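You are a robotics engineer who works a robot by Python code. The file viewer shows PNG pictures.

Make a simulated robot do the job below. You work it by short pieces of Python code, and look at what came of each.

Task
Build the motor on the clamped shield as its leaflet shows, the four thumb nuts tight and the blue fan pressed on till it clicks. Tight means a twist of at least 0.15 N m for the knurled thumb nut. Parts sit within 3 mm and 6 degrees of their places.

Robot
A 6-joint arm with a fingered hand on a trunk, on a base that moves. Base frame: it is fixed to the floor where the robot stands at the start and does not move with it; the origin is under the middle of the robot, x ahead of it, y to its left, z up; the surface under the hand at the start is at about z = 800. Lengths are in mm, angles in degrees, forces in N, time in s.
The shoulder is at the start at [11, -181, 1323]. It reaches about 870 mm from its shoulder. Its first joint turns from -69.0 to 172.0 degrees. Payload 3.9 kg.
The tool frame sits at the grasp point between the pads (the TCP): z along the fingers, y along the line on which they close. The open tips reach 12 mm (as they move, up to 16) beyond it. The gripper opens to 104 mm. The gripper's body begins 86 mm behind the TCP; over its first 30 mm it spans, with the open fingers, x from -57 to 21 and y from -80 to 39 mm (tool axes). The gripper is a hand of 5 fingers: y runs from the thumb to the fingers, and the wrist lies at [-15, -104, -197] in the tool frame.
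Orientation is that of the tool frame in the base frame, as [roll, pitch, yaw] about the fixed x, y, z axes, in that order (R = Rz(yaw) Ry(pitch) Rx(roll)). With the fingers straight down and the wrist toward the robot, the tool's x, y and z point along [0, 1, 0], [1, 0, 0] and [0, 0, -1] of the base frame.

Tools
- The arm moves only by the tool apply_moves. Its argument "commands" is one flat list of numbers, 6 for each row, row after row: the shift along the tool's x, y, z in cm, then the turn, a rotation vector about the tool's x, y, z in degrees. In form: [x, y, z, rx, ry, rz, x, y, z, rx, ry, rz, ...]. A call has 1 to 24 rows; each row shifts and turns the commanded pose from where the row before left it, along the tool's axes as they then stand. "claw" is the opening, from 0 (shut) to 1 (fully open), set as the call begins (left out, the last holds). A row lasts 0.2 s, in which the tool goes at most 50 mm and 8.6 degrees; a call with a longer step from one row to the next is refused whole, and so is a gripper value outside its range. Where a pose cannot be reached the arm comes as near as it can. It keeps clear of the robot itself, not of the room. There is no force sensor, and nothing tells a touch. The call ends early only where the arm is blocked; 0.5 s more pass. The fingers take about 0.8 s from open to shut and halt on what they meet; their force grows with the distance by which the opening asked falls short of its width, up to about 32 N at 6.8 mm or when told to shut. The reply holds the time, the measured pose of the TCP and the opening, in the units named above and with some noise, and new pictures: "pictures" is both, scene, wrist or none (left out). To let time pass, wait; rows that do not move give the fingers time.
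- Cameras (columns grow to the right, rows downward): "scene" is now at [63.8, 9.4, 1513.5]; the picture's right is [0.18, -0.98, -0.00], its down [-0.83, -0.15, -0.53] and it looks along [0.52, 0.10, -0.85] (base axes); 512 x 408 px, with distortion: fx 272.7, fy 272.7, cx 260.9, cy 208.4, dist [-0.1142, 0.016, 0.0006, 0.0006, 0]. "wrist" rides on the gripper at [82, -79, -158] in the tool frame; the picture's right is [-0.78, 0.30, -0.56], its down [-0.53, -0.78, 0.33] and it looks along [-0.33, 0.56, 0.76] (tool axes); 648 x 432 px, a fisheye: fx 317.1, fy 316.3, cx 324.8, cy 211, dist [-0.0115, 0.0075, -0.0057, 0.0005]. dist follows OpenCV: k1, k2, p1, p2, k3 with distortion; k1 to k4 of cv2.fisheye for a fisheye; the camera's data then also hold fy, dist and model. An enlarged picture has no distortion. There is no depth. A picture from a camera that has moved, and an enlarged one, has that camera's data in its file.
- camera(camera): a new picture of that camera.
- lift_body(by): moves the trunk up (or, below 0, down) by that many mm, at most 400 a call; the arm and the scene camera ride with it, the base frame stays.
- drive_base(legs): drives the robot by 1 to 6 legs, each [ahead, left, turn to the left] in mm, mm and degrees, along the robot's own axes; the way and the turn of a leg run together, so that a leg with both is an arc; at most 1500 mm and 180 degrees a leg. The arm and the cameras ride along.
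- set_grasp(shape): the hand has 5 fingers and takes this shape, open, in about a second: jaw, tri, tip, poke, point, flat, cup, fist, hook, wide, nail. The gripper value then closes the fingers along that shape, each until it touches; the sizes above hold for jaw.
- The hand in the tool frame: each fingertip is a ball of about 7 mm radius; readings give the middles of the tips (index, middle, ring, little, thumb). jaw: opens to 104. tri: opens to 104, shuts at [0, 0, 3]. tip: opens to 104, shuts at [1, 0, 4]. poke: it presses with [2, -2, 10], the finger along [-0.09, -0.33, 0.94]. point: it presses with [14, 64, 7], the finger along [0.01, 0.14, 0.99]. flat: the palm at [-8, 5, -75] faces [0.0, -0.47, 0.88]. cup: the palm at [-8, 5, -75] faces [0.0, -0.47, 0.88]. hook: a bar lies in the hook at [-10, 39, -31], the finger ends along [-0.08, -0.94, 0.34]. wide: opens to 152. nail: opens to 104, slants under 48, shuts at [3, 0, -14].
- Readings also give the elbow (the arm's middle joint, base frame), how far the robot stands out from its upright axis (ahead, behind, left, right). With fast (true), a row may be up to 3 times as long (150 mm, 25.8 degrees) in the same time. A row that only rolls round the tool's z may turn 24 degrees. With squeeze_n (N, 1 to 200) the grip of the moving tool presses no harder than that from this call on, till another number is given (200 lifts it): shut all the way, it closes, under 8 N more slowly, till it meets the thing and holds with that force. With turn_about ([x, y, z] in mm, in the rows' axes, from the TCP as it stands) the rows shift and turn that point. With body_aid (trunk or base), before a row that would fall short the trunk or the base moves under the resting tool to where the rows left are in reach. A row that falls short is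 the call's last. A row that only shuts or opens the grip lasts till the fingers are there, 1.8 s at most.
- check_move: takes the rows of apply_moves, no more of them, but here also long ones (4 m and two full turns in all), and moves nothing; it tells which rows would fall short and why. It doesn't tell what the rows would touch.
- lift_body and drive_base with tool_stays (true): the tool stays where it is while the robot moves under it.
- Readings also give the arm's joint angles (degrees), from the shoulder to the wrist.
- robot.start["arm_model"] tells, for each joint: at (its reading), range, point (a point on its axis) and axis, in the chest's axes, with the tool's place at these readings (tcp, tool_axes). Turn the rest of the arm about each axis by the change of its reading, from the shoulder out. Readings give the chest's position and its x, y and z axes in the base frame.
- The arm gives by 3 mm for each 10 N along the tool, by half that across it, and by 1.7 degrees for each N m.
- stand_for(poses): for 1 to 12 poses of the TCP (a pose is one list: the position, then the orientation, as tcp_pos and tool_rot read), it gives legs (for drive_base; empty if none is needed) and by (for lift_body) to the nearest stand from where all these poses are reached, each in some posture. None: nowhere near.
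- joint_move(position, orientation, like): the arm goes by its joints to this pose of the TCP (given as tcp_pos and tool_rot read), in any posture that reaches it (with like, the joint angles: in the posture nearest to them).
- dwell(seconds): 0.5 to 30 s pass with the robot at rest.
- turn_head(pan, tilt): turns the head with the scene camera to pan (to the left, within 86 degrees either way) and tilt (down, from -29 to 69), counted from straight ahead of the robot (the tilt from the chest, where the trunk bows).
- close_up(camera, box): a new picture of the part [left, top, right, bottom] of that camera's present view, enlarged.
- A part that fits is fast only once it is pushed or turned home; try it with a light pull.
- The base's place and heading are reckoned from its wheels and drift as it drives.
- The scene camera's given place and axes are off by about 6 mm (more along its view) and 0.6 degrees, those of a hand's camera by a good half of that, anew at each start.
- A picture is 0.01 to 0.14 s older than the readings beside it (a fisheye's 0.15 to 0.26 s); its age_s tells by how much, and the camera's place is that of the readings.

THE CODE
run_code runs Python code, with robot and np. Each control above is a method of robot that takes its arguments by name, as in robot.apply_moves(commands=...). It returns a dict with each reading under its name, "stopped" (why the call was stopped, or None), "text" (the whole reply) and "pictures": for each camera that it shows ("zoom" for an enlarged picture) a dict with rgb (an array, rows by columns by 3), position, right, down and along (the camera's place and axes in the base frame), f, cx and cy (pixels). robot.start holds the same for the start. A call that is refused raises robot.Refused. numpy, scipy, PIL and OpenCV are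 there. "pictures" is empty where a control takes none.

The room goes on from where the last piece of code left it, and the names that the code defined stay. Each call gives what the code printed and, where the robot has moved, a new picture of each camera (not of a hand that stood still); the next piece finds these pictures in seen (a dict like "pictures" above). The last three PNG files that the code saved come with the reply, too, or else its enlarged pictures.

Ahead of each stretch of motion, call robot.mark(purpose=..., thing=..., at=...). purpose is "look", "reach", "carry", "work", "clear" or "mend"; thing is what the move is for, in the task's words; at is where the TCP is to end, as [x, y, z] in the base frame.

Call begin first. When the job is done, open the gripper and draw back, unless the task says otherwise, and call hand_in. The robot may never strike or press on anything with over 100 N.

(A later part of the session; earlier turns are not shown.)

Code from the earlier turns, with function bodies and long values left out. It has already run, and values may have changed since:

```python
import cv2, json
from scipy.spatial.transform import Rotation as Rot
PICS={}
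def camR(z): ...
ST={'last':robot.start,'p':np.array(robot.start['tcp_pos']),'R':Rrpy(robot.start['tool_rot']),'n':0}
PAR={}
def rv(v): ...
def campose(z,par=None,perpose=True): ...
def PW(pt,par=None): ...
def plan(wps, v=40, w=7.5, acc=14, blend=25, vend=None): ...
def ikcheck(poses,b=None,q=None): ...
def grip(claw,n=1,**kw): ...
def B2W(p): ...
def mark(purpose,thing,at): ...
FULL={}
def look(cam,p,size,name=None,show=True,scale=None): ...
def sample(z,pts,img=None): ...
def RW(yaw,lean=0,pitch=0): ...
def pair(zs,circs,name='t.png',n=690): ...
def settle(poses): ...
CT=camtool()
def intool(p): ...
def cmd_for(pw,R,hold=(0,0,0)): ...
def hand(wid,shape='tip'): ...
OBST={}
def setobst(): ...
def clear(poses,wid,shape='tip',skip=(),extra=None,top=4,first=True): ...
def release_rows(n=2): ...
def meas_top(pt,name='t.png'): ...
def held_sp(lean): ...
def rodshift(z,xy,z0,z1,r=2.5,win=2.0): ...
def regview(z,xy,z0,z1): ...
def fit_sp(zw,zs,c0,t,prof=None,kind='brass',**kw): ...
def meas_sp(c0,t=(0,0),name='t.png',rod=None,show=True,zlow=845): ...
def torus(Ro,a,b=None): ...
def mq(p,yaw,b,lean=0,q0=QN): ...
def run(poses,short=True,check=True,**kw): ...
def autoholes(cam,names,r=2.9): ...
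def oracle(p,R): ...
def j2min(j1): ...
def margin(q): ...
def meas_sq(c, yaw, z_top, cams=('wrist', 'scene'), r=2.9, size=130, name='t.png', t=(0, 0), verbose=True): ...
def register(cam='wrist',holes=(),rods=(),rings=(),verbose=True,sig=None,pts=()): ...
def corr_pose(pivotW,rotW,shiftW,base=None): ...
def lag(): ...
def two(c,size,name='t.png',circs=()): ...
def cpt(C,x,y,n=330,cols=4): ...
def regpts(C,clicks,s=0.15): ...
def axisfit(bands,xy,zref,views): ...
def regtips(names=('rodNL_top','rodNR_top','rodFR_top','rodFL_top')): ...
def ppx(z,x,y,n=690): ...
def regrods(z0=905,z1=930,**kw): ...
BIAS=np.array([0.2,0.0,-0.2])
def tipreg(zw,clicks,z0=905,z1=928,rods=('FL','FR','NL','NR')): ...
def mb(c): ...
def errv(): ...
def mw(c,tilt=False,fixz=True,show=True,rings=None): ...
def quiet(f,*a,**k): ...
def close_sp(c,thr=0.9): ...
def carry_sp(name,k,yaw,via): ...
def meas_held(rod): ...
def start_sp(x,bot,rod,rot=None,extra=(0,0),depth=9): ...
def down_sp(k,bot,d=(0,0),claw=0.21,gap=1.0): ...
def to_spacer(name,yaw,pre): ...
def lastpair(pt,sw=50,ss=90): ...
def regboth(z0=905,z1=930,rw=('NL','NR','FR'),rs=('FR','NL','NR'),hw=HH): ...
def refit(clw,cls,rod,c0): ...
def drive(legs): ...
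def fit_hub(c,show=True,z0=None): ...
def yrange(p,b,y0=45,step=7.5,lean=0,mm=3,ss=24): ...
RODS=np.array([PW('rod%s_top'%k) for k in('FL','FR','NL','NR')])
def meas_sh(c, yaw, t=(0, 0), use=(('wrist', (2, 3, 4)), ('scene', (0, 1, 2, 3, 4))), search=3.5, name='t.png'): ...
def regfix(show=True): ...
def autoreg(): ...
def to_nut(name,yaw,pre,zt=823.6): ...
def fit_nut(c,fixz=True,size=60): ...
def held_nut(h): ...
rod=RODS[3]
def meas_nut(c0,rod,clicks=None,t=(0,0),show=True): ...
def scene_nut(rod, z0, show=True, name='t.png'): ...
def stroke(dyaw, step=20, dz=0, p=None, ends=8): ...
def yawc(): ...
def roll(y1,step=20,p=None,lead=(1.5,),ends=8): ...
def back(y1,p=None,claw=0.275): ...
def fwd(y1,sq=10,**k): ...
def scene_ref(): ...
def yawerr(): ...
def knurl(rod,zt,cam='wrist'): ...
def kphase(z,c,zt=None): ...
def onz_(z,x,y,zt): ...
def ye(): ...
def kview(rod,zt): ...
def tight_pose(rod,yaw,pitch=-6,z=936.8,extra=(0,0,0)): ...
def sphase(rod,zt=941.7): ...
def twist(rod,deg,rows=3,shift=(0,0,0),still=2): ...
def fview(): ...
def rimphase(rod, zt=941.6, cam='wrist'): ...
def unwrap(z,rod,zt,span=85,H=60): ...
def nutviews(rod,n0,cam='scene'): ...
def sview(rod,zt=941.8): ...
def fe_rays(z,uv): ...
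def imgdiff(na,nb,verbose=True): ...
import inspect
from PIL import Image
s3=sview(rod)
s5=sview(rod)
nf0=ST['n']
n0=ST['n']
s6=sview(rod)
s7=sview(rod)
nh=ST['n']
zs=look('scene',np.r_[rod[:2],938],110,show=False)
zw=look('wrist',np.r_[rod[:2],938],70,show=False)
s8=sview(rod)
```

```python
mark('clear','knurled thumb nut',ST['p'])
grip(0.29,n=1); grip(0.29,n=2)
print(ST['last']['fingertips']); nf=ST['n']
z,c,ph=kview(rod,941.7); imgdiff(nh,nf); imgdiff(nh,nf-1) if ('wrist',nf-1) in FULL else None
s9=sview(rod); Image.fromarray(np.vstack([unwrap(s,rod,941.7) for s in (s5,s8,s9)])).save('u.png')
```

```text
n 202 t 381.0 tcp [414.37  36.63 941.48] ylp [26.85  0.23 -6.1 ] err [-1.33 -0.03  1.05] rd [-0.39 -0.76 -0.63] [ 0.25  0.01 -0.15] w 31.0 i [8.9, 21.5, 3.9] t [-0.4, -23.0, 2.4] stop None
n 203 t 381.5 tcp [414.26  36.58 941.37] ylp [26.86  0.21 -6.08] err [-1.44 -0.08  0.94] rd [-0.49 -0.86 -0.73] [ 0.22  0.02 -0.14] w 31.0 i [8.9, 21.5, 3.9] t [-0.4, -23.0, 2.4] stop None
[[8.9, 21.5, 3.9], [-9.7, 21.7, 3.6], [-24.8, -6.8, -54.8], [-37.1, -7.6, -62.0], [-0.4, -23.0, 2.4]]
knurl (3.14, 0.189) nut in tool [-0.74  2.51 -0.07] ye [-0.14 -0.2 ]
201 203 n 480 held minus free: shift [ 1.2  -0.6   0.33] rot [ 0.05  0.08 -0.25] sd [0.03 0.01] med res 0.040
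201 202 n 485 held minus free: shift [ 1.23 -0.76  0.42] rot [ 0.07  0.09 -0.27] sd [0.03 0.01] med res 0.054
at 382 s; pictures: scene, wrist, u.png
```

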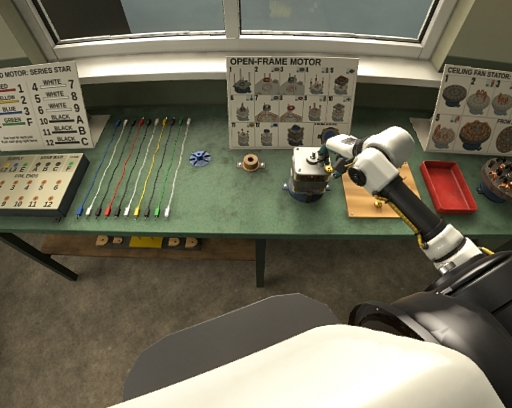

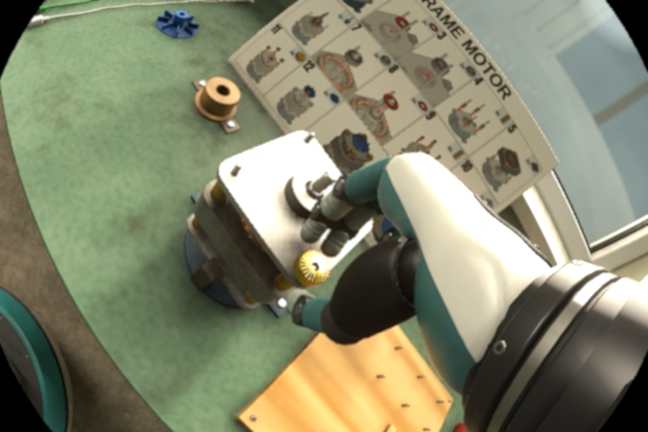

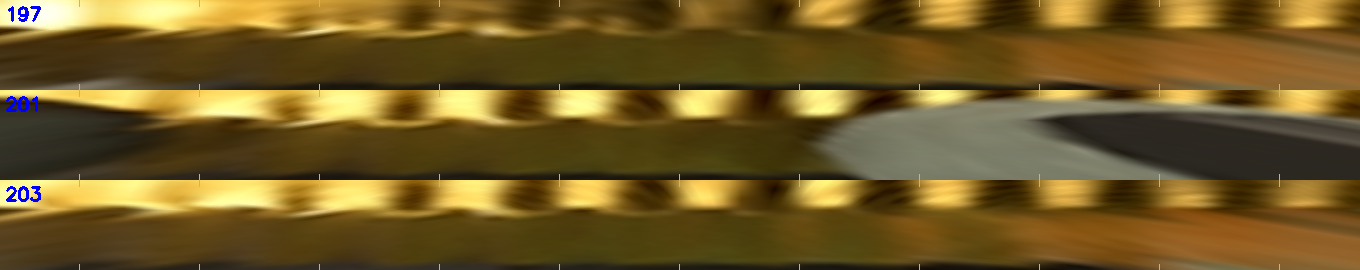

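```python
def nut_tool(rod,zt,ztool):
    z,c,ph=kview(rod,zt); q=intool(c); cam=np.array([82,-79,-158.]); d=q-cam; q2=cam+d*(ztool-cam[2])/d[2]; print('  at tool z %.1f:'%ztool,q2[:2].round(2)); return q2,ph
def both(rod,zt=941.7):
    zs=look('scene',np.r_[rod[:2],zt-3.7],110,show=False); zw=look('wrist',np.r_[rod[:2],zt-3.7],70,show=False)
    pair([zw,zs],[(np.r_[rod[:2],zt],10.8)],'t.png')
mark('work','knurled thumb nut',ST['p'])
R=RW(yawc(),0,-4); p=ST['p']+[0,0,-1.1]+ST['R']@np.array([0,0.4,0])
print(yawc(), Rot.from_matrix(ST['R'].T@R).as_rotvec(degrees=True))
run([(p,R),(p,R)],claw=0.29)
grip(0,n=1,squeeze_n=29); grip(0,n=1)
print(ST['last']['fingertips']); n0=ST['n']
q,ph0=nut_tool(rod,941.7,-2.8); both(rod)
```

```text
27.0 [ 2.   -0.    0.04]
n 204 t 382.2 tcp [415.39  38.29 939.73] ylp [26.91  0.11 -4.17] err [-0.66  1.45  0.36] rd [-1.65  0.66  1.02] [ 0.18 -0.1  -0.05] w 31.2 i [8.9, 21.5, 3.9] t [-0.4, -23.0, 2.4] stop None
n 205 t 383.4 tcp [415.37  38.57 939.71] ylp [26.92  0.14 -4.18] err [-0.67  1.73  0.34] rd [-1.65  0.96  1.02] [ 0.21 -0.1  -0.04] w 17.2 i [8.7, 12.7, 4.0] t [-0.2, -17.5, 2.2] stop None
n 206 t 384.1 tcp [414.88  37.1  939.21] ylp [26.8   0.02 -4.06] err [-1.17  0.26 -0.16] rd [-1.85 -1.04  1.12] [ 0.04 -0.05 -0.15] w 14.0 i [8.7, 12.7, 4.0] t [1.1, -15.3, 3.5] stop None
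[[8.7, 12.7, 4.0], [-10.1, 13.9, 3.9], [-25.1, -6.9, -61.8], [-35.5, -7.2, -67.8], [1.1, -15.3, 3.5]]
knurl (3.15, 0.197) nut in tool [-0.53  1.49 -2.39] ye [-0.15 -0.16]
  at tool z -2.8: [-0.32  1.27]
at 384 s; pictures: scene, wrist, t.png
```

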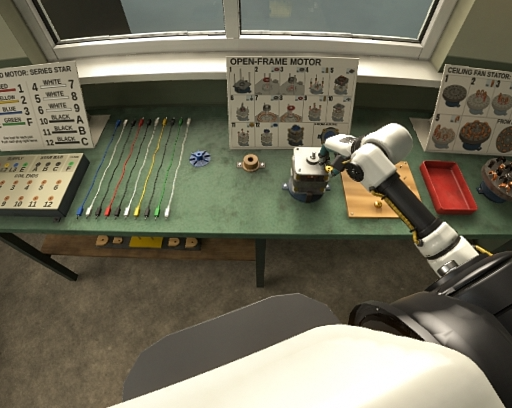

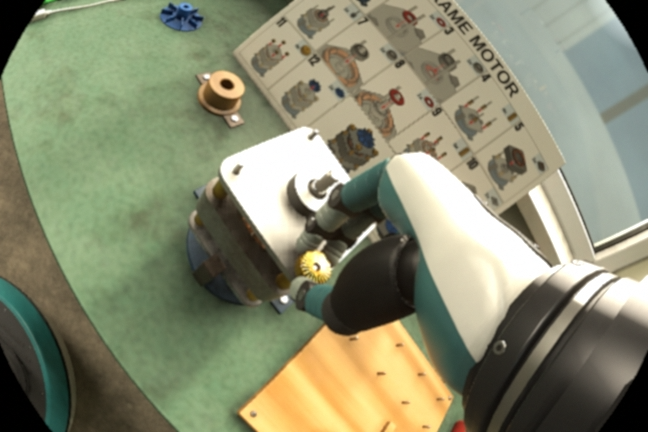

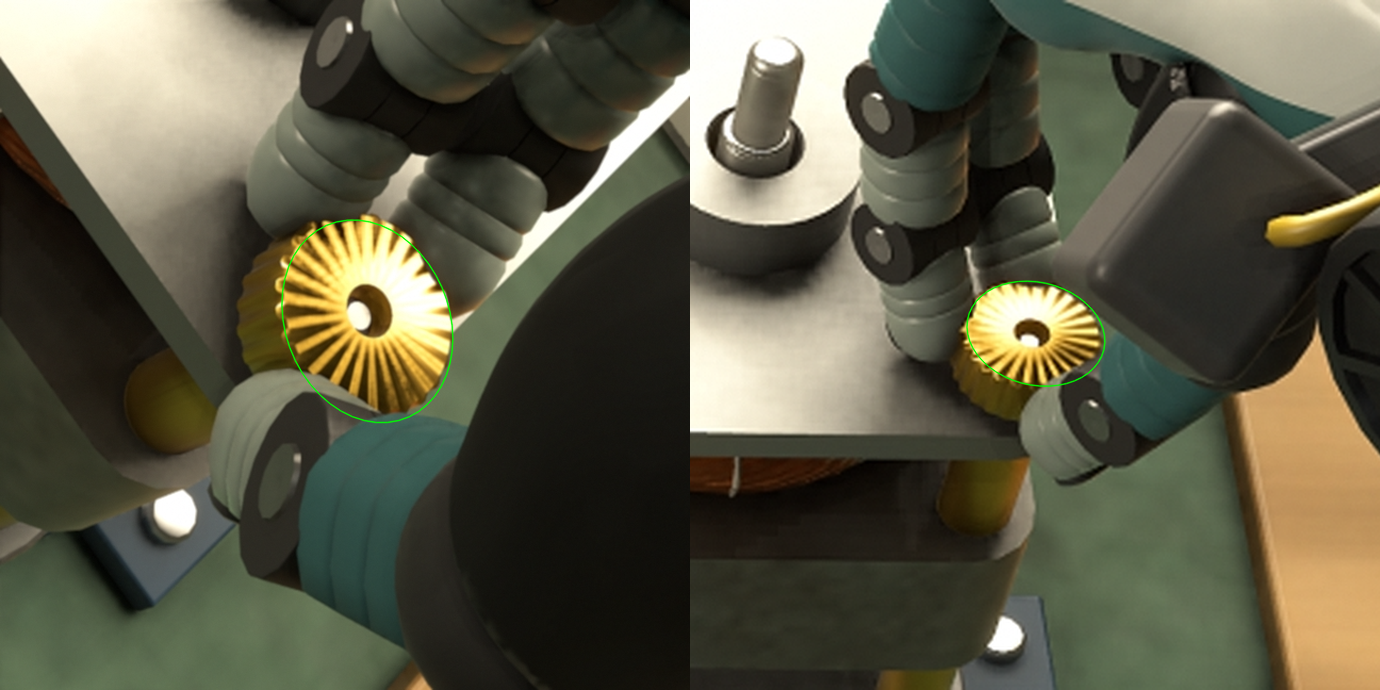

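```python
run(twist(rod,22,rows=6,still=2),claw=0,squeeze_n=29)
print(ST['last']['fingertips'])
nh=ST['n']
q,ph1=nut_tool(rod,941.7,-2.8); both(rod)
```

```text
n 207 t 386.3 tcp [412.77  33.98 938.56] ylp [ 4.72 -0.27 -3.7 ] err [-3.31 -3.3  -0.82] rd [-3.08 -3.88 -0.38] [-0.29  0.28 -0.24] w 11.2 i [12.3, 12.9, 4.3] t [-0.5, -12.5, 1.6] stop None
[[12.3, 12.9, 4.3], [-10.5, 10.5, 1.6], [-25.1, -5.4, -65.2], [-37.3, -5.1, -70.4], [-0.5, -12.5, 1.6]]
knurl (-1.03, 0.136) nut in tool [-0.53  4.34 -2.87] ye [-0.24 -0.16]
  at tool z -2.8: [-0.56  4.38]
at 386 s; pictures: scene, wrist, t.png
```

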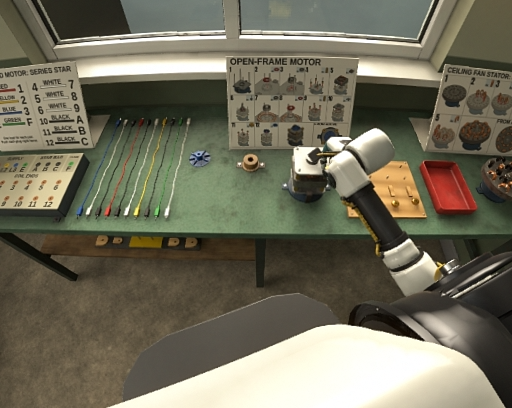

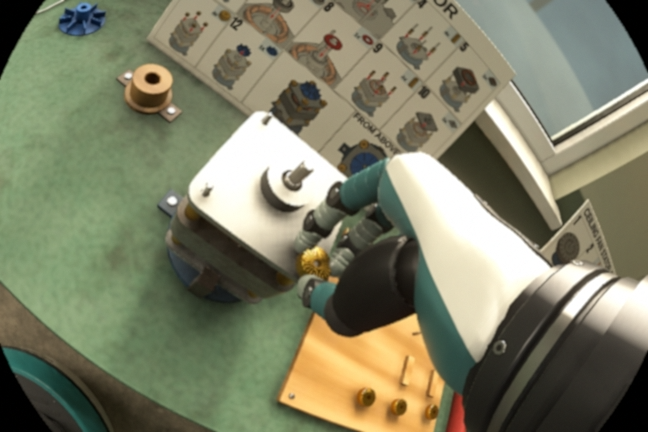

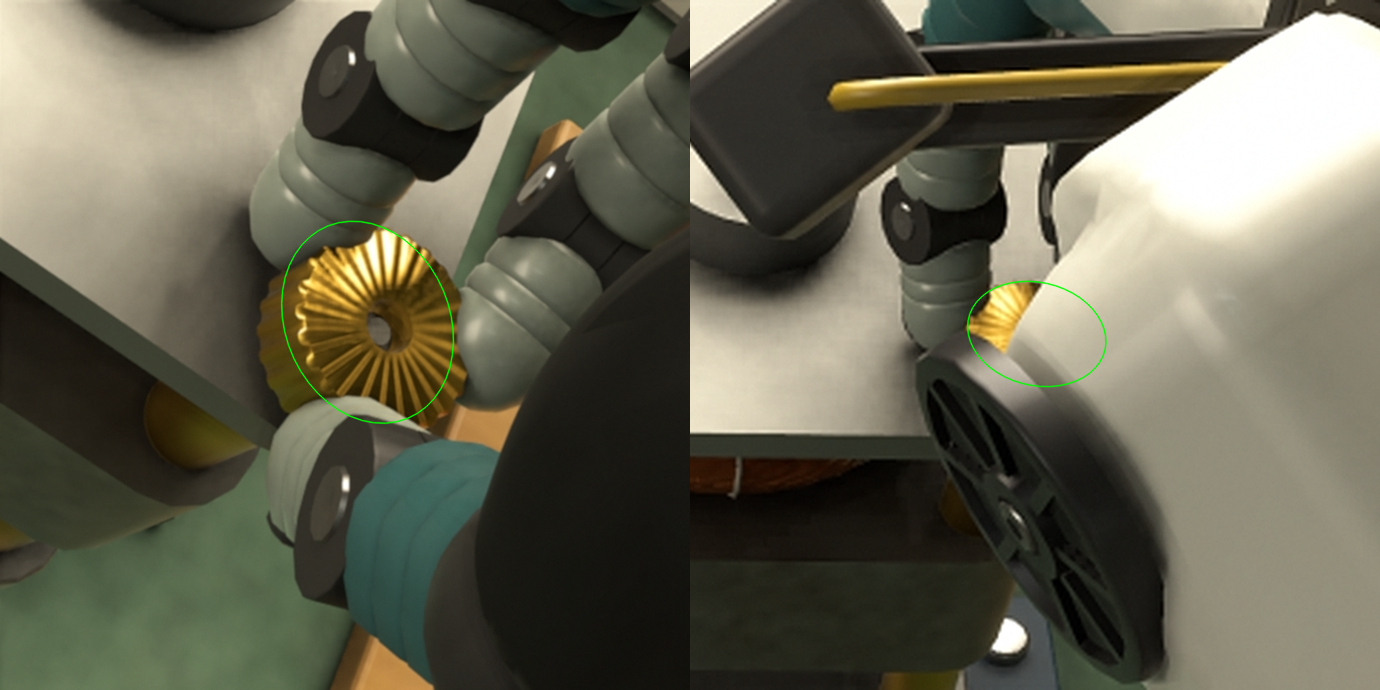

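```python
mark('clear','knurled thumb nut',ST['p'])
grip(0.30,n=1); grip(0.30,n=1)
print(ST['last']['fingertips']); nf=ST['n']
q,ph2=nut_tool(rod,941.7,-2.8); imgdiff(nh,nf); both(rod)
```

```text
n 208 t 387.6 tcp [413.72  36.94 940.36] ylp [ 4.85 -0.15 -3.81] err [-2.36 -0.35  0.99] rd [-0.78 -0.48  0.82] [-0.17  0.18 -0.11] w 32.3 i [9.1, 23.3, 4.2] t [-0.6, -24.3, 1.4] stop None
n 209 t 387.9 tcp [413.61  36.94 940.25] ylp [ 4.85 -0.15 -3.8 ] err [-2.47 -0.35  0.87] rd [-0.88 -0.58  0.72] [-0.17  0.18 -0.11] w 32.3 i [9.1, 23.3, 4.2] t [-0.6, -24.3, 1.4] stop None
[[9.1, 23.3, 4.2], [-8.9, 23.1, 4.1], [-24.7, -6.5, -56.2], [-36.2, -8.0, -61.8], [-0.6, -24.3, 1.4]]
knurl (1.74, 0.092) nut in tool [-0.47  2.71 -1.27] ye [-0.11 -0.06]
  at tool z -2.8: [0.34 1.92]
207 209 n 461 held minus free: shift [ 0.35 -1.8   0.83] rot [ 0.04  0.16 -0.07] sd [0.02 0.  ] med res 0.049
at 388 s; pictures: scene, wrist, t.png
```

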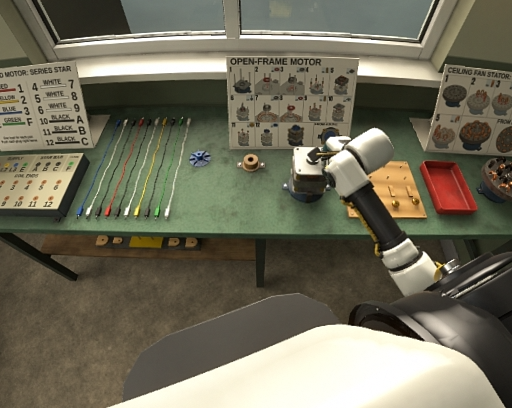

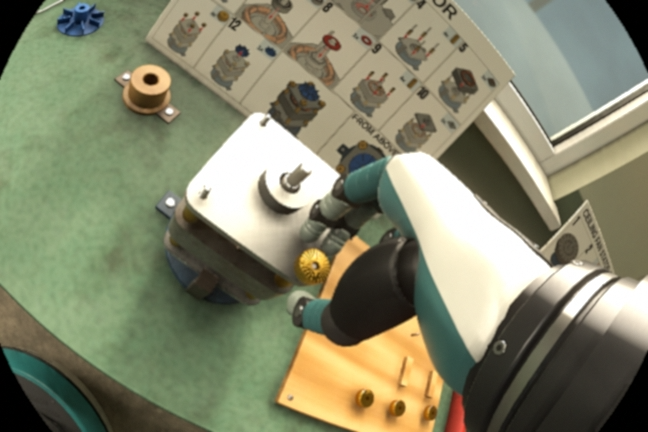

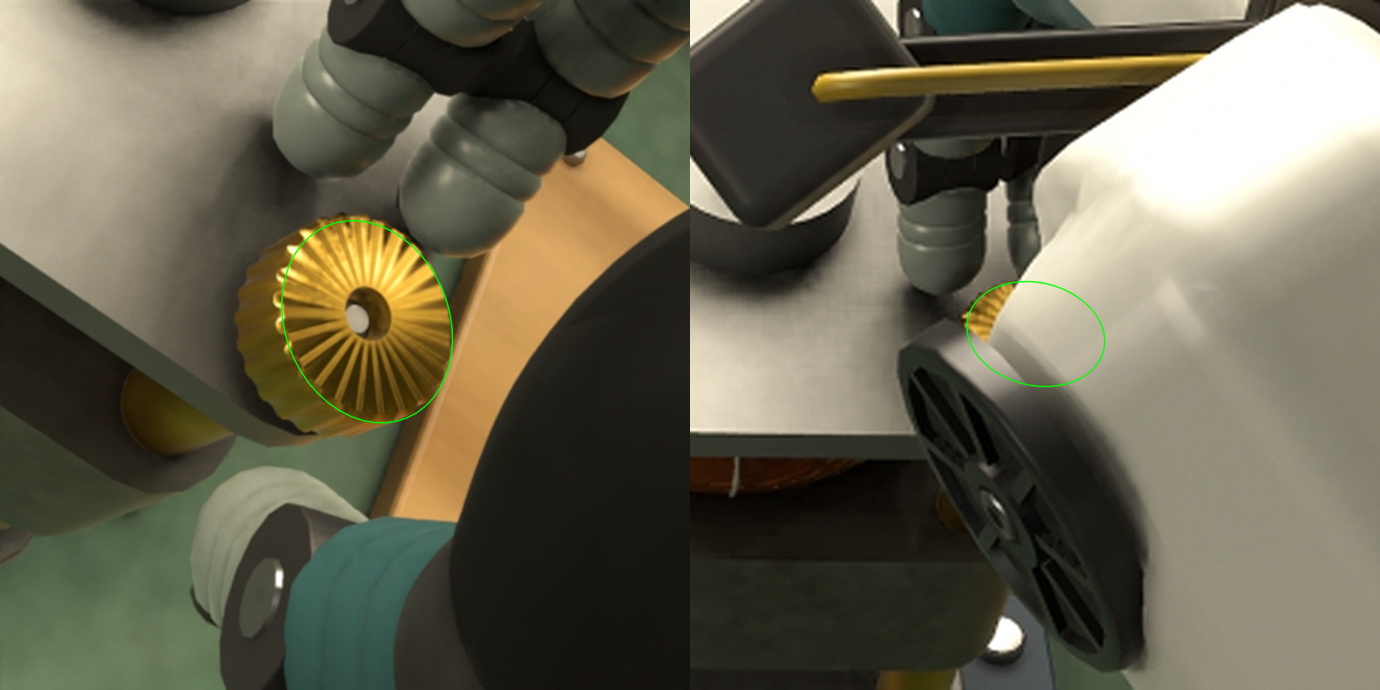

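```python
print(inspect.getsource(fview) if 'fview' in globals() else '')
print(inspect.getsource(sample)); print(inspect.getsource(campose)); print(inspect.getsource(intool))
V={}
for k,z in PICS.items():
    if z.get('cam')=='wrist' and z.get('pose',0)>=186: V.setdefault(z['pose'],[]).append((k,round(z['f']),z['rgb'].shape))
print(V)
```

```text
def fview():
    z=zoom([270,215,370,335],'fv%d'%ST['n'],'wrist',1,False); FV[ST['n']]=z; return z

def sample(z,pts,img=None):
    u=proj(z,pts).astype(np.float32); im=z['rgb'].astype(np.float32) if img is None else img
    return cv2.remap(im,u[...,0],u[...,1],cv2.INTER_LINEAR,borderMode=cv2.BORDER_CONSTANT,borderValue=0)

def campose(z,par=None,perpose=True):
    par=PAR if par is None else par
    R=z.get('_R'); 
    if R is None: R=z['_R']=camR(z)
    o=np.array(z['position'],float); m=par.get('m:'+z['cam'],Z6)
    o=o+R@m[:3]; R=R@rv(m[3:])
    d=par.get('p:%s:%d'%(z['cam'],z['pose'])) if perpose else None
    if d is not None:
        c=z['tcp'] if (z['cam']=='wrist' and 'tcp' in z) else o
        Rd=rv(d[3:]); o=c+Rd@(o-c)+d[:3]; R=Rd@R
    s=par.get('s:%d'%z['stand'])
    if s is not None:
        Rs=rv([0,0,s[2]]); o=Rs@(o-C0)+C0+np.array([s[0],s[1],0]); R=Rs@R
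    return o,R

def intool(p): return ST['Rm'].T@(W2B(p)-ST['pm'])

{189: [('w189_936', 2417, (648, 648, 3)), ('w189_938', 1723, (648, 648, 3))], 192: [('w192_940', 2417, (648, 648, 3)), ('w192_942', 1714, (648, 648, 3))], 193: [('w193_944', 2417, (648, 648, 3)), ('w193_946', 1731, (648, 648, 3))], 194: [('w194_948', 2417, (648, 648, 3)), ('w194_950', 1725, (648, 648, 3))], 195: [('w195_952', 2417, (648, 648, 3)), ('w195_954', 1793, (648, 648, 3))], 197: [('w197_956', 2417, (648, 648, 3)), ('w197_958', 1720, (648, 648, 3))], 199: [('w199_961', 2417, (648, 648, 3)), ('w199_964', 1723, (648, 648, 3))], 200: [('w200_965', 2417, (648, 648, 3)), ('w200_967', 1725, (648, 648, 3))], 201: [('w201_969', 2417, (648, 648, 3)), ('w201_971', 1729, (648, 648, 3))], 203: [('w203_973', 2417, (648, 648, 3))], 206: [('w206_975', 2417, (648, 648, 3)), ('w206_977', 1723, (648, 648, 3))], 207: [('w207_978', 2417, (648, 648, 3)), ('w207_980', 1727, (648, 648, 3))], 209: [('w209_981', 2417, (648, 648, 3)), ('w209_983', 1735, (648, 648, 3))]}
at 388 s; pictures: none, as the robot has not moved
```

```python
def handview(n,size=440,half=30):
    full=FULL[('wrist',n)]; z=[v for k,v in PICS.items() if v.get('cam')=='wrist' and v.get('pose')==n and 1500<v['f']<2000][-1]
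    Rf=camR(full); Rz=camR(z)
    cam=np.array([82,-79,-158.]); d=np.array([0,2,0.])-cam; L=np.linalg.norm(d); a=d/L; r=np.cross([0,-1,0],a); r=-r/np.linalg.norm(r); r=np.array([-1.,0,0]); r-=a*(a@r); r/=np.linalg.norm(r); dn=np.cross(a,r)
    g=np.linspace(-half,half,size); D=(a*L)[None,None]+g[None,:,None]*r+g[:,None,None]*dn
    Dc=D@CT[1]@Rf.T@Rz
    u=(z['cx']+z['f']*Dc[...,0]/Dc[...,2]).astype(np.float32); v=(z['cy']+z['f']*Dc[...,1]/Dc[...,2]).astype(np.float32)
    im=cv2.remap(np.ascontiguousarray(z['rgb']),u,v,cv2.INTER_CUBIC)
    for t in range(0,size,44): cv2.line(im,(t,0),(t,size),(0,255,255),1) if t in(132,220,308) else None; cv2.line(im,(0,t),(size,t),(0,255,255),1) if t in(132,220,308) else None
    cv2.putText(im,str(n),(5,25),0,0.8,(255,0,0),2); return im
ns=[192,193,194,199,200,201,206,207,209]
ims=[handview(n) for n in ns]
Image.fromarray(np.vstack([np.hstack(ims[i:i+3]) for i in (0,3,6)])).save('h.png')
```

```text
at 388 s; pictures: h.png
```

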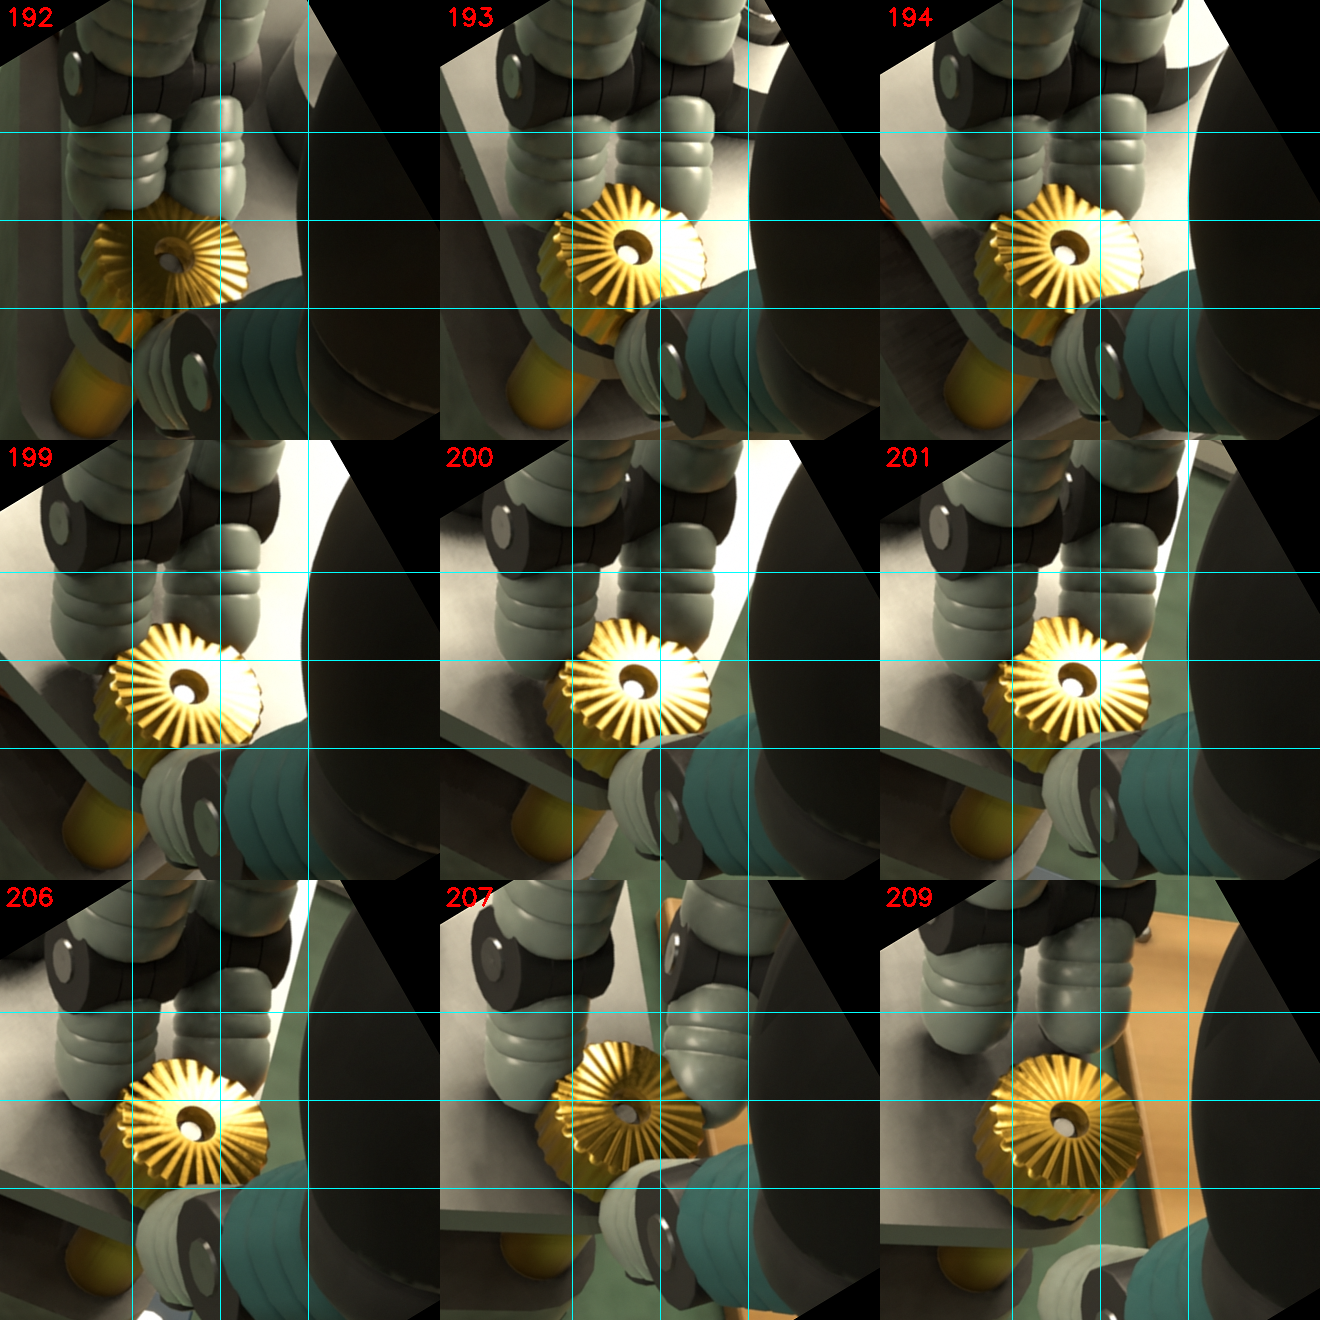

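```python
mark('work','knurled thumb nut',ST['p'])
NT=np.array([-0.8,0.9,3.2])   # where the nut's axis should lie in the tool, at the fingertips' height
def tri_pose(rod,yaw,pitch=-4,z=936.7,extra=(0,0,0)):
    R=RW(yaw,0,pitch); return cmd_for(np.r_[rod[:2],z],R,NT)+np.asarray(extra,float),R
wps=[tri_pose(rod,y,extra=(0.8,0,0.3)) for y in (25,45,68)]
ps=settle(plan(wps,v=40,w=8.3,acc=25,vend=18))
print(len(ps),ikcheck(ps)); clear(ps,28,'tri',skip=('rodNR',))
print(ST['p'],wps[-1][0])
```

```text
11 {'margin': np.float64(29.2), 'sing': 61, 'err': np.float64(0.0), 'dq': np.float64(11.4), 'q': array([  4.,  52.,   0., 100.,  79., -68., -41.])}
clear [('topplate', (0.9, 'index', 0.0)), ('hub', (2.4, 'middle', 0.64)), ('shaft', (4.5, 'middle', 0.55)), ('stack', (33.0, 'index', 0.0))]
[416.08  37.28 939.38] [415.13  35.86 940.33]
at 388 s; pictures: none, as the robot has not moved
```

```python
run(ps,claw=0.265)
q,ph2=nut_tool(rod,941.7,-2.0); both(rod); s10=sview(rod)
Image.fromarray(np.vstack([unwrap(s,rod,941.7) for s in (s3,s5,s9,s10)])).save('u.png')
```

```text
n 210 t 390.2 tcp [415.29  36.65 939.24] ylp [67.83  0.05 -4.17] err [ 0.16  0.8  -1.09] rd [-0.93 -0.06  0.07] [ 0.18 -0.02 -0.13] w 28.1 i [8.7, 21.3, 4.2] t [-0.6, -21.3, 3.6] stop None
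knurl (1.34, 0.154) nut in tool [-0.35 -0.09 -2.47] ye [-0.13 -0.16]
  at tool z -2.0: [-0.6   0.15]
at 390 s; pictures: scene, wrist, t.png, u.png
```

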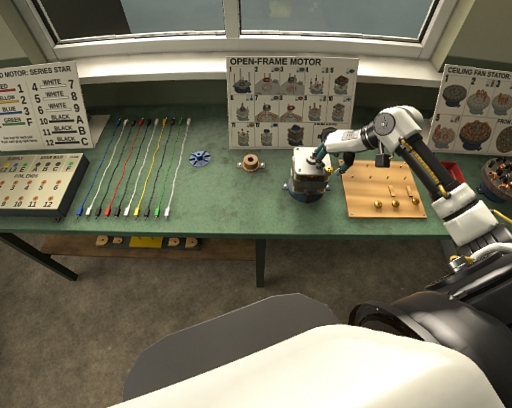

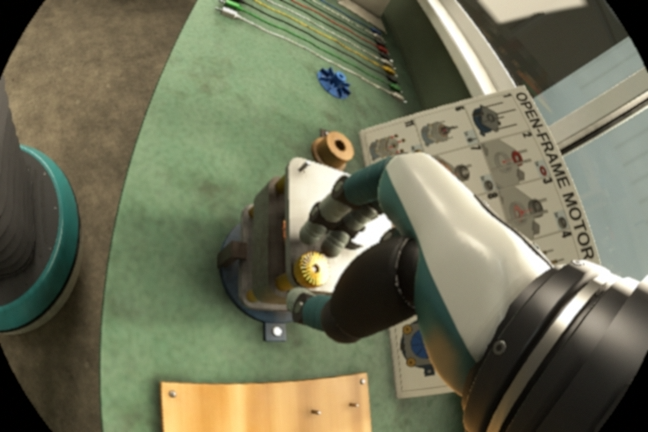

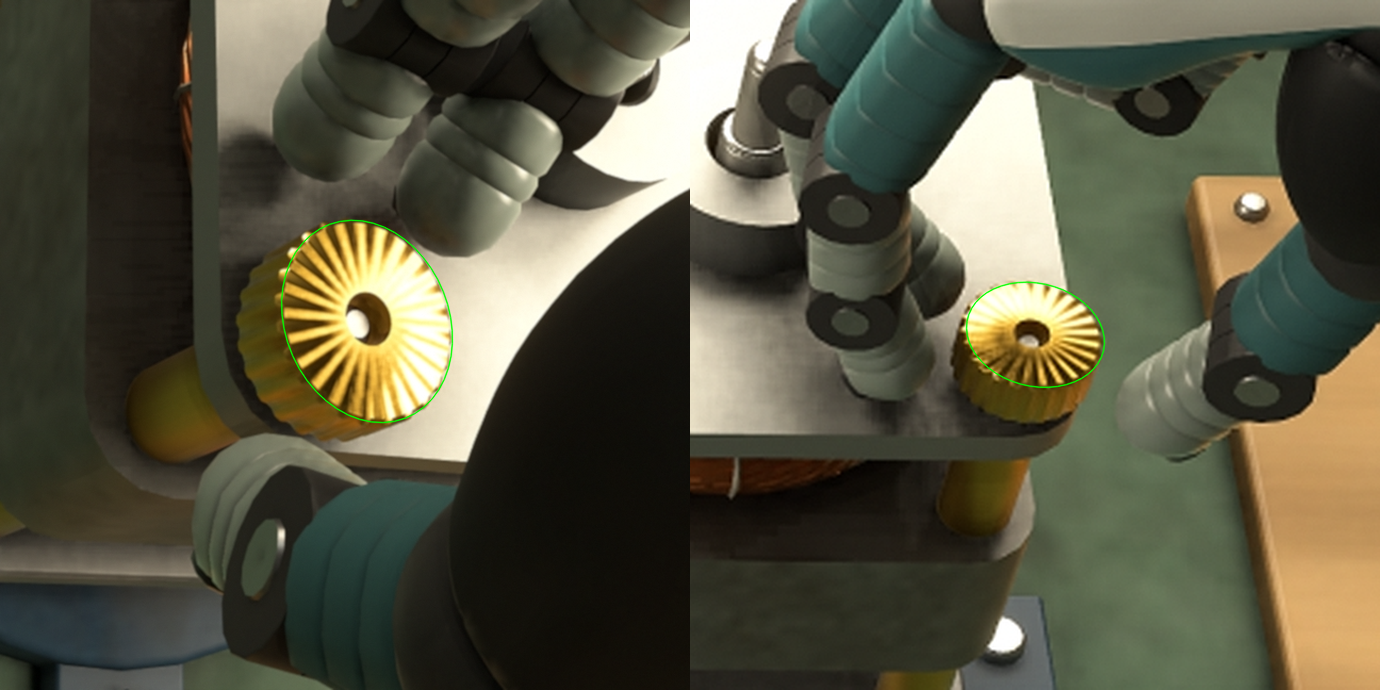

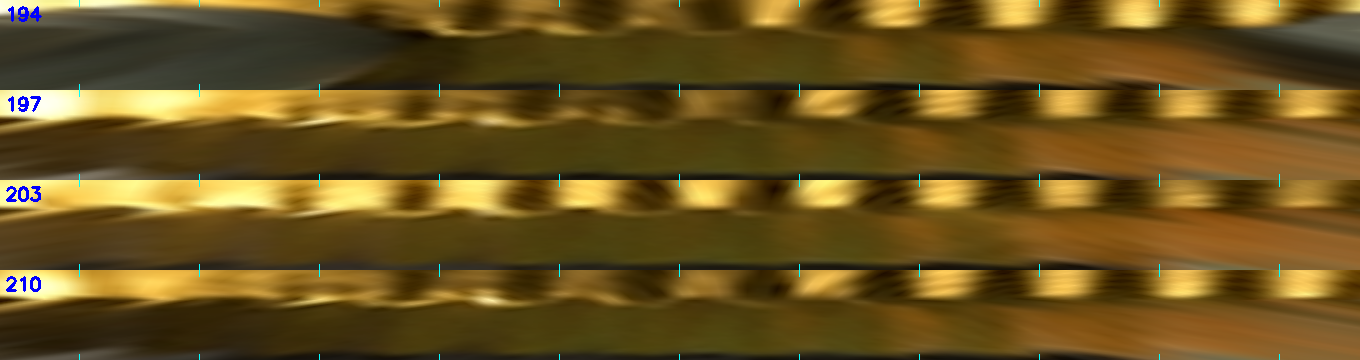

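```python
def brisk(rod,F=28,steps=(10,12,12),wait=1,zt=941.7,claw=0.265,pics=True):
    p,R=ST['p'],ST['R']; rows=[(p,R)]*wait; a=0
    for s in steps: a+=s; rows.append((p,R@rv([0,0,a])))
    run(rows,claw=0,squeeze_n=F); nh=ST['n']; print('  tips',ST['last']['fingertips'])
    look('wrist',np.r_[rod[:2],zt-3.7],70,show=False); sh=sview(rod)
    grip(claw,n=1); nf=ST['n']
    return nh,nf,sh
nh,nf,sh=brisk(rod,28,wait=2)
q,ph2=nut_tool(rod,941.7,-2.0); both(rod); s11=sview(rod); imgdiff(nh,nf)
Image.fromarray(np.vstack([unwrap(s,rod,941.7) for s in (s9,s10,sh,s11)])).save('u.png')
Image.fromarray(np.hstack([handview(n) for n in (210,nh,nf)])).save('h.png')
```

```text
n 211 t 392.3 tcp [411.62  36.33 939.27] ylp [33.89  2.39 -3.42] err [-3.51  0.48 -1.06] rd [-3.93  0.34 -1.73] [ 0.19 -0.   -0.14] w 11.6 i [9.7, 10.4, 4.3] t [-5.2, -12.0, 0.2] stop None
  tips [[9.7, 10.4, 4.3], [-15.7, 10.7, 2.5], [-25.0, -6.1, -65.4], [-36.0, -5.4, -69.7], [-5.2, -12.0, 0.2]]
n 212 t 394.0 tcp [413.39  36.88 939.11] ylp [33.94  2.25 -3.4 ] err [-1.74  1.03 -1.22] rd [-0.93  0.54 -1.83] [ 0.05 -0.06 -0.08] w 28.8 i [9.1, 20.4, 3.7] t [-0.2, -21.3, 2.9] stop None
knurl (3.04, 0.186) nut in tool [ 0.32  1.47 -2.5 ] ye [-0.08 -0.23]
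  at tool z -2.0: [0.06 1.73]
211 212 n 547 held minus free: shift [ 1.82 -0.72  0.75] rot [-0.28  0.31 -0.37] sd [0.03 0.  ] med res 0.055
at 394 s; pictures: scene, wrist, t.png, u.png, h.png
```

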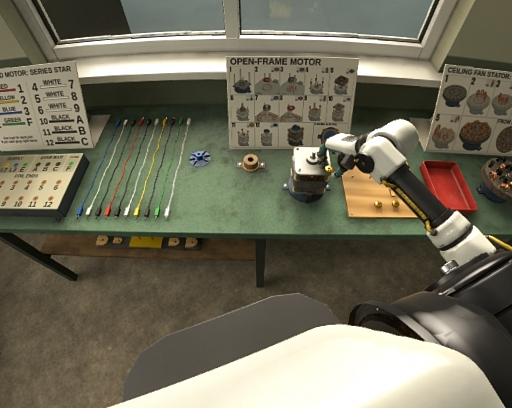

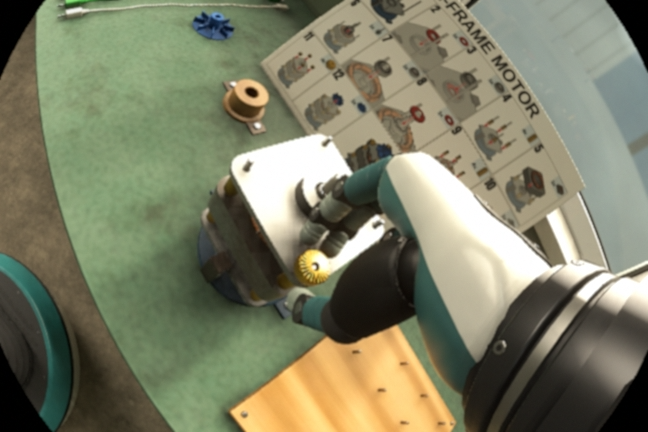

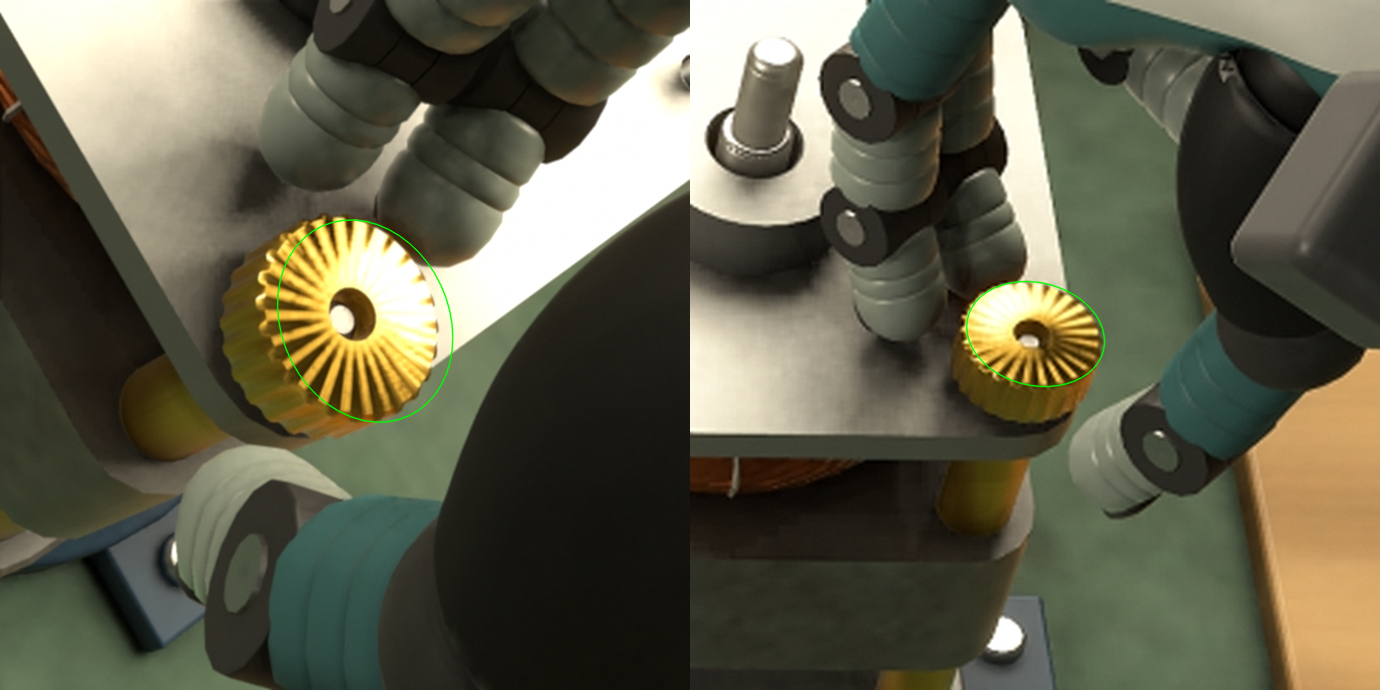

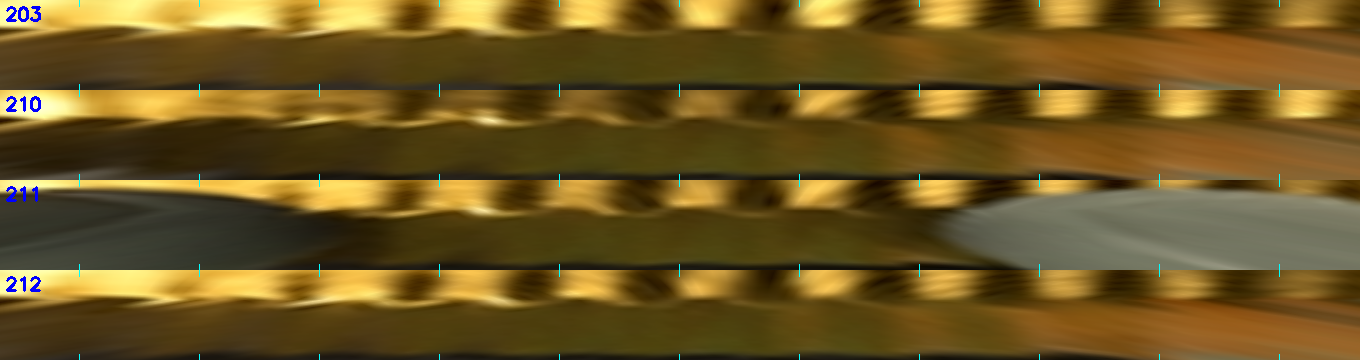

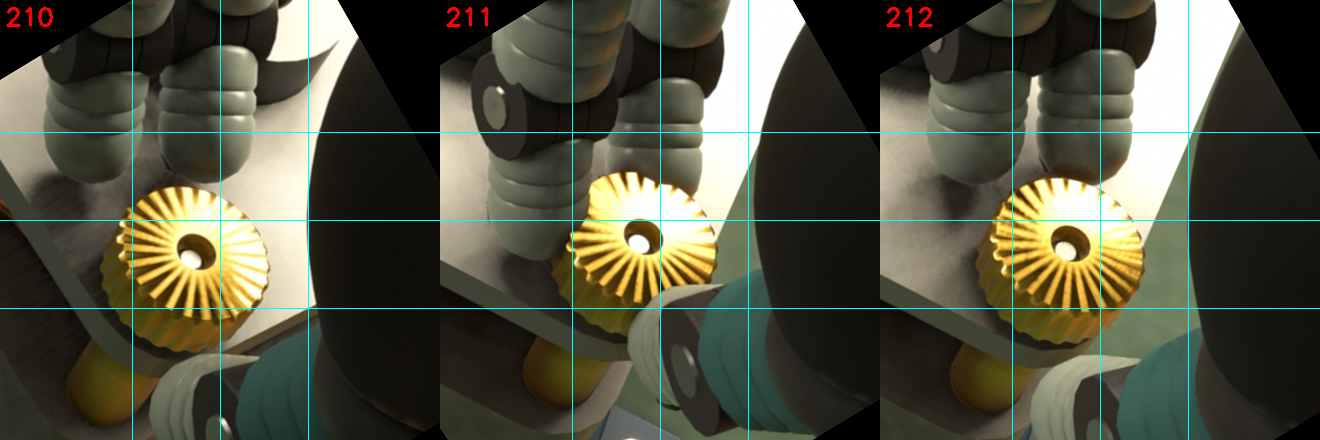

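```python
OBST['nutNR']=(RODS[3][0],RODS[3][1],11.3,942)
print(RODS, PW('n2'),PW('n3'),PW('n4'))
NP=np.array([0.0,0.8,3.5])
def to_nut3(name,yaw,pre,zt=823.8,v=42):
    p=PW(name); R=RW(yaw); tgt=cmd_for([p[0],p[1],zt-3.5],R,NP)
    ps=settle(plan(pre+[(tgt+[0,0,42],R),(tgt,R)],v=v,acc=12,vend=6,blend=[14]+[45]*(len(pre)-1)+[24,0]))
    print(ikcheck(ps),len(ps)); clear(ps,33,'tri',first=False,skip=('board',),top=6); return tgt,ps
p0=ST['p']
tgt,ps=to_nut3('n2',70,[(p0+[0,0,30],RW(36)),(cmd_for([395,-70,960],RW(58)),RW(58))])
for p,R in ps: print(B2W(p+BIAS).round(0),end=' ')
```

```text
[[497.59 115.27 939.6 ]
 [497.74  35.26 939.6 ]
 [417.68 115.16 939.6 ]
 [417.73  35.14 939.6 ]] [ 383.22 -140.29  823.97] [ 386.83 -197.43  823.97] [ 396.47 -267.06  823.97]
{'margin': np.float64(30.3), 'sing': 3, 'err': np.float64(0.0), 'dq': np.float64(31.5), 'q': array([ -0.,  56.,   0.,  67.,  96., -66., -79.])} 14
clear [('n2', (4.0, 'index', 0.98)), ('nutNR', (8.8, 'index', 0.0)), ('n3', (11.2, 'thumb', 0.96)), ('shaft', (14.0, 'index', 0.0)), ('hub', (15.3, 'index', 0.0)), ('rodNR', (16.9, 'index', 0.0))]
[417.  34. 952.] [416.  29. 968.] [410.   1. 967.] [403. -34. 963.] [396. -66. 953.] [391. -93. 929.] [ 388. -114.  902.] [ 385. -131.  879.] [ 383. -140.  858.] [ 383. -141.  841.] [ 383. -141.  830.] [ 383. -141.  825.] [ 383. -141.  824.] [ 383. -141.  824.]
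at 394 s; pictures: none, as the robot has not moved
```

```python
for y1,y2,y3 in [(50,72,72),(55,75,75),(45,70,75)]:
    tgt,ps=to_nut3('n2',y3,[(p0+[0,0,32],RW(y1)),(cmd_for([395,-60,962],RW(y2)),RW(y2))])
```

```text
{'margin': np.float64(32.6), 'sing': 33, 'err': np.float64(0.0), 'dq': np.float64(15.2), 'q': array([  1.,  56.,   0.,  66.,  95., -68., -81.])} 16
clear [('n2', (4.0, 'index', 0.92)), ('nutNR', (6.6, 'index', 0.0)), ('n3', (10.5, 'thumb', 0.96)), ('hub', (10.6, 'index', 0.0)), ('shaft', (10.7, 'index', 0.0)), ('topplate', (12.5, 'middle', 0.0))]
{'margin': np.float64(32.7), 'sing': 37, 'err': np.float64(0.0), 'dq': np.float64(14.8), 'q': array([  4.,  55.,   0.,  64.,  94., -71., -84.])} 16
clear [('n2', (4.0, 'index', 0.94)), ('nutNR', (5.6, 'index', 0.0)), ('hub', (9.0, 'index', 0.0)), ('n3', (9.5, 'thumb', 0.96)), ('shaft', (10.0, 'index', 0.0)), ('topplate', (10.3, 'middle', 0.0))]
{'margin': np.float64(32.2), 'sing': 29, 'err': np.float64(0.0), 'dq': np.float64(15.4), 'q': array([  4.,  55.,   0.,  64.,  94., -71., -84.])} 16
clear [('n2', (4.0, 'index', 0.92)), ('nutNR', (6.1, 'index', 0.0)), ('n3', (9.5, 'thumb', 0.96)), ('hub', (10.0, 'index', 0.0)), ('shaft', (10.6, 'index', 0.0)), ('topplate', (11.5, 'middle', 0.0))]
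at 394 s; pictures: none, as the robot has not moved
```

```python
tgt,ps=to_nut3('n2',72,[(p0+[0,0,32],RW(50)),(cmd_for([395,-60,962],RW(72)),RW(72))],zt=825.5)
mark('reach','knurled thumb nut',tgt)
run(ps[:3],claw=0.265) if False else None
run(ps,claw=0.32)
PAR['p:scene:%d'%ST['n']]=PAR['p:scene:134'].copy()
zw,zs,out=fit_nut(PW('n2'))
```

```text
{'margin': np.float64(32.6), 'sing': 33, 'err': np.float64(0.0), 'dq': np.float64(15.1), 'q': array([  1.,  56.,   0.,  66.,  95., -68., -81.])} 16
clear [('n2', (4.0, 'index', 0.94)), ('nutNR', (6.5, 'index', 0.0)), ('hub', (10.6, 'index', 0.0)), ('shaft', (10.7, 'index', 0.0)), ('n3', (11.3, 'thumb', 0.98)), ('topplate', (12.5, 'middle', 0.0))]
n 213 t 397.7 tcp [ 379.57 -139.47  825.28] ylp [71.83  0.03 -0.1 ] err [-1.03  0.1  -0.42] rd [-0.4   0.37  0.1 ] [ 0.1   0.   -0.12] w 33.6 i [9.6, 23.8, 3.9] t [0.1, -24.8, 2.9] stop None
wrist (array([ 383.05, -139.85,  823.97]), array([2.87]), 0.9916666666666667) tool [-0.9   1.46  1.31]
scene (array([ 383.19, -140.27,  823.97]), array([2.8]), 0.925) tool [-1.17  1.1   1.31]
at 398 s; pictures: scene, wrist, t.png
```

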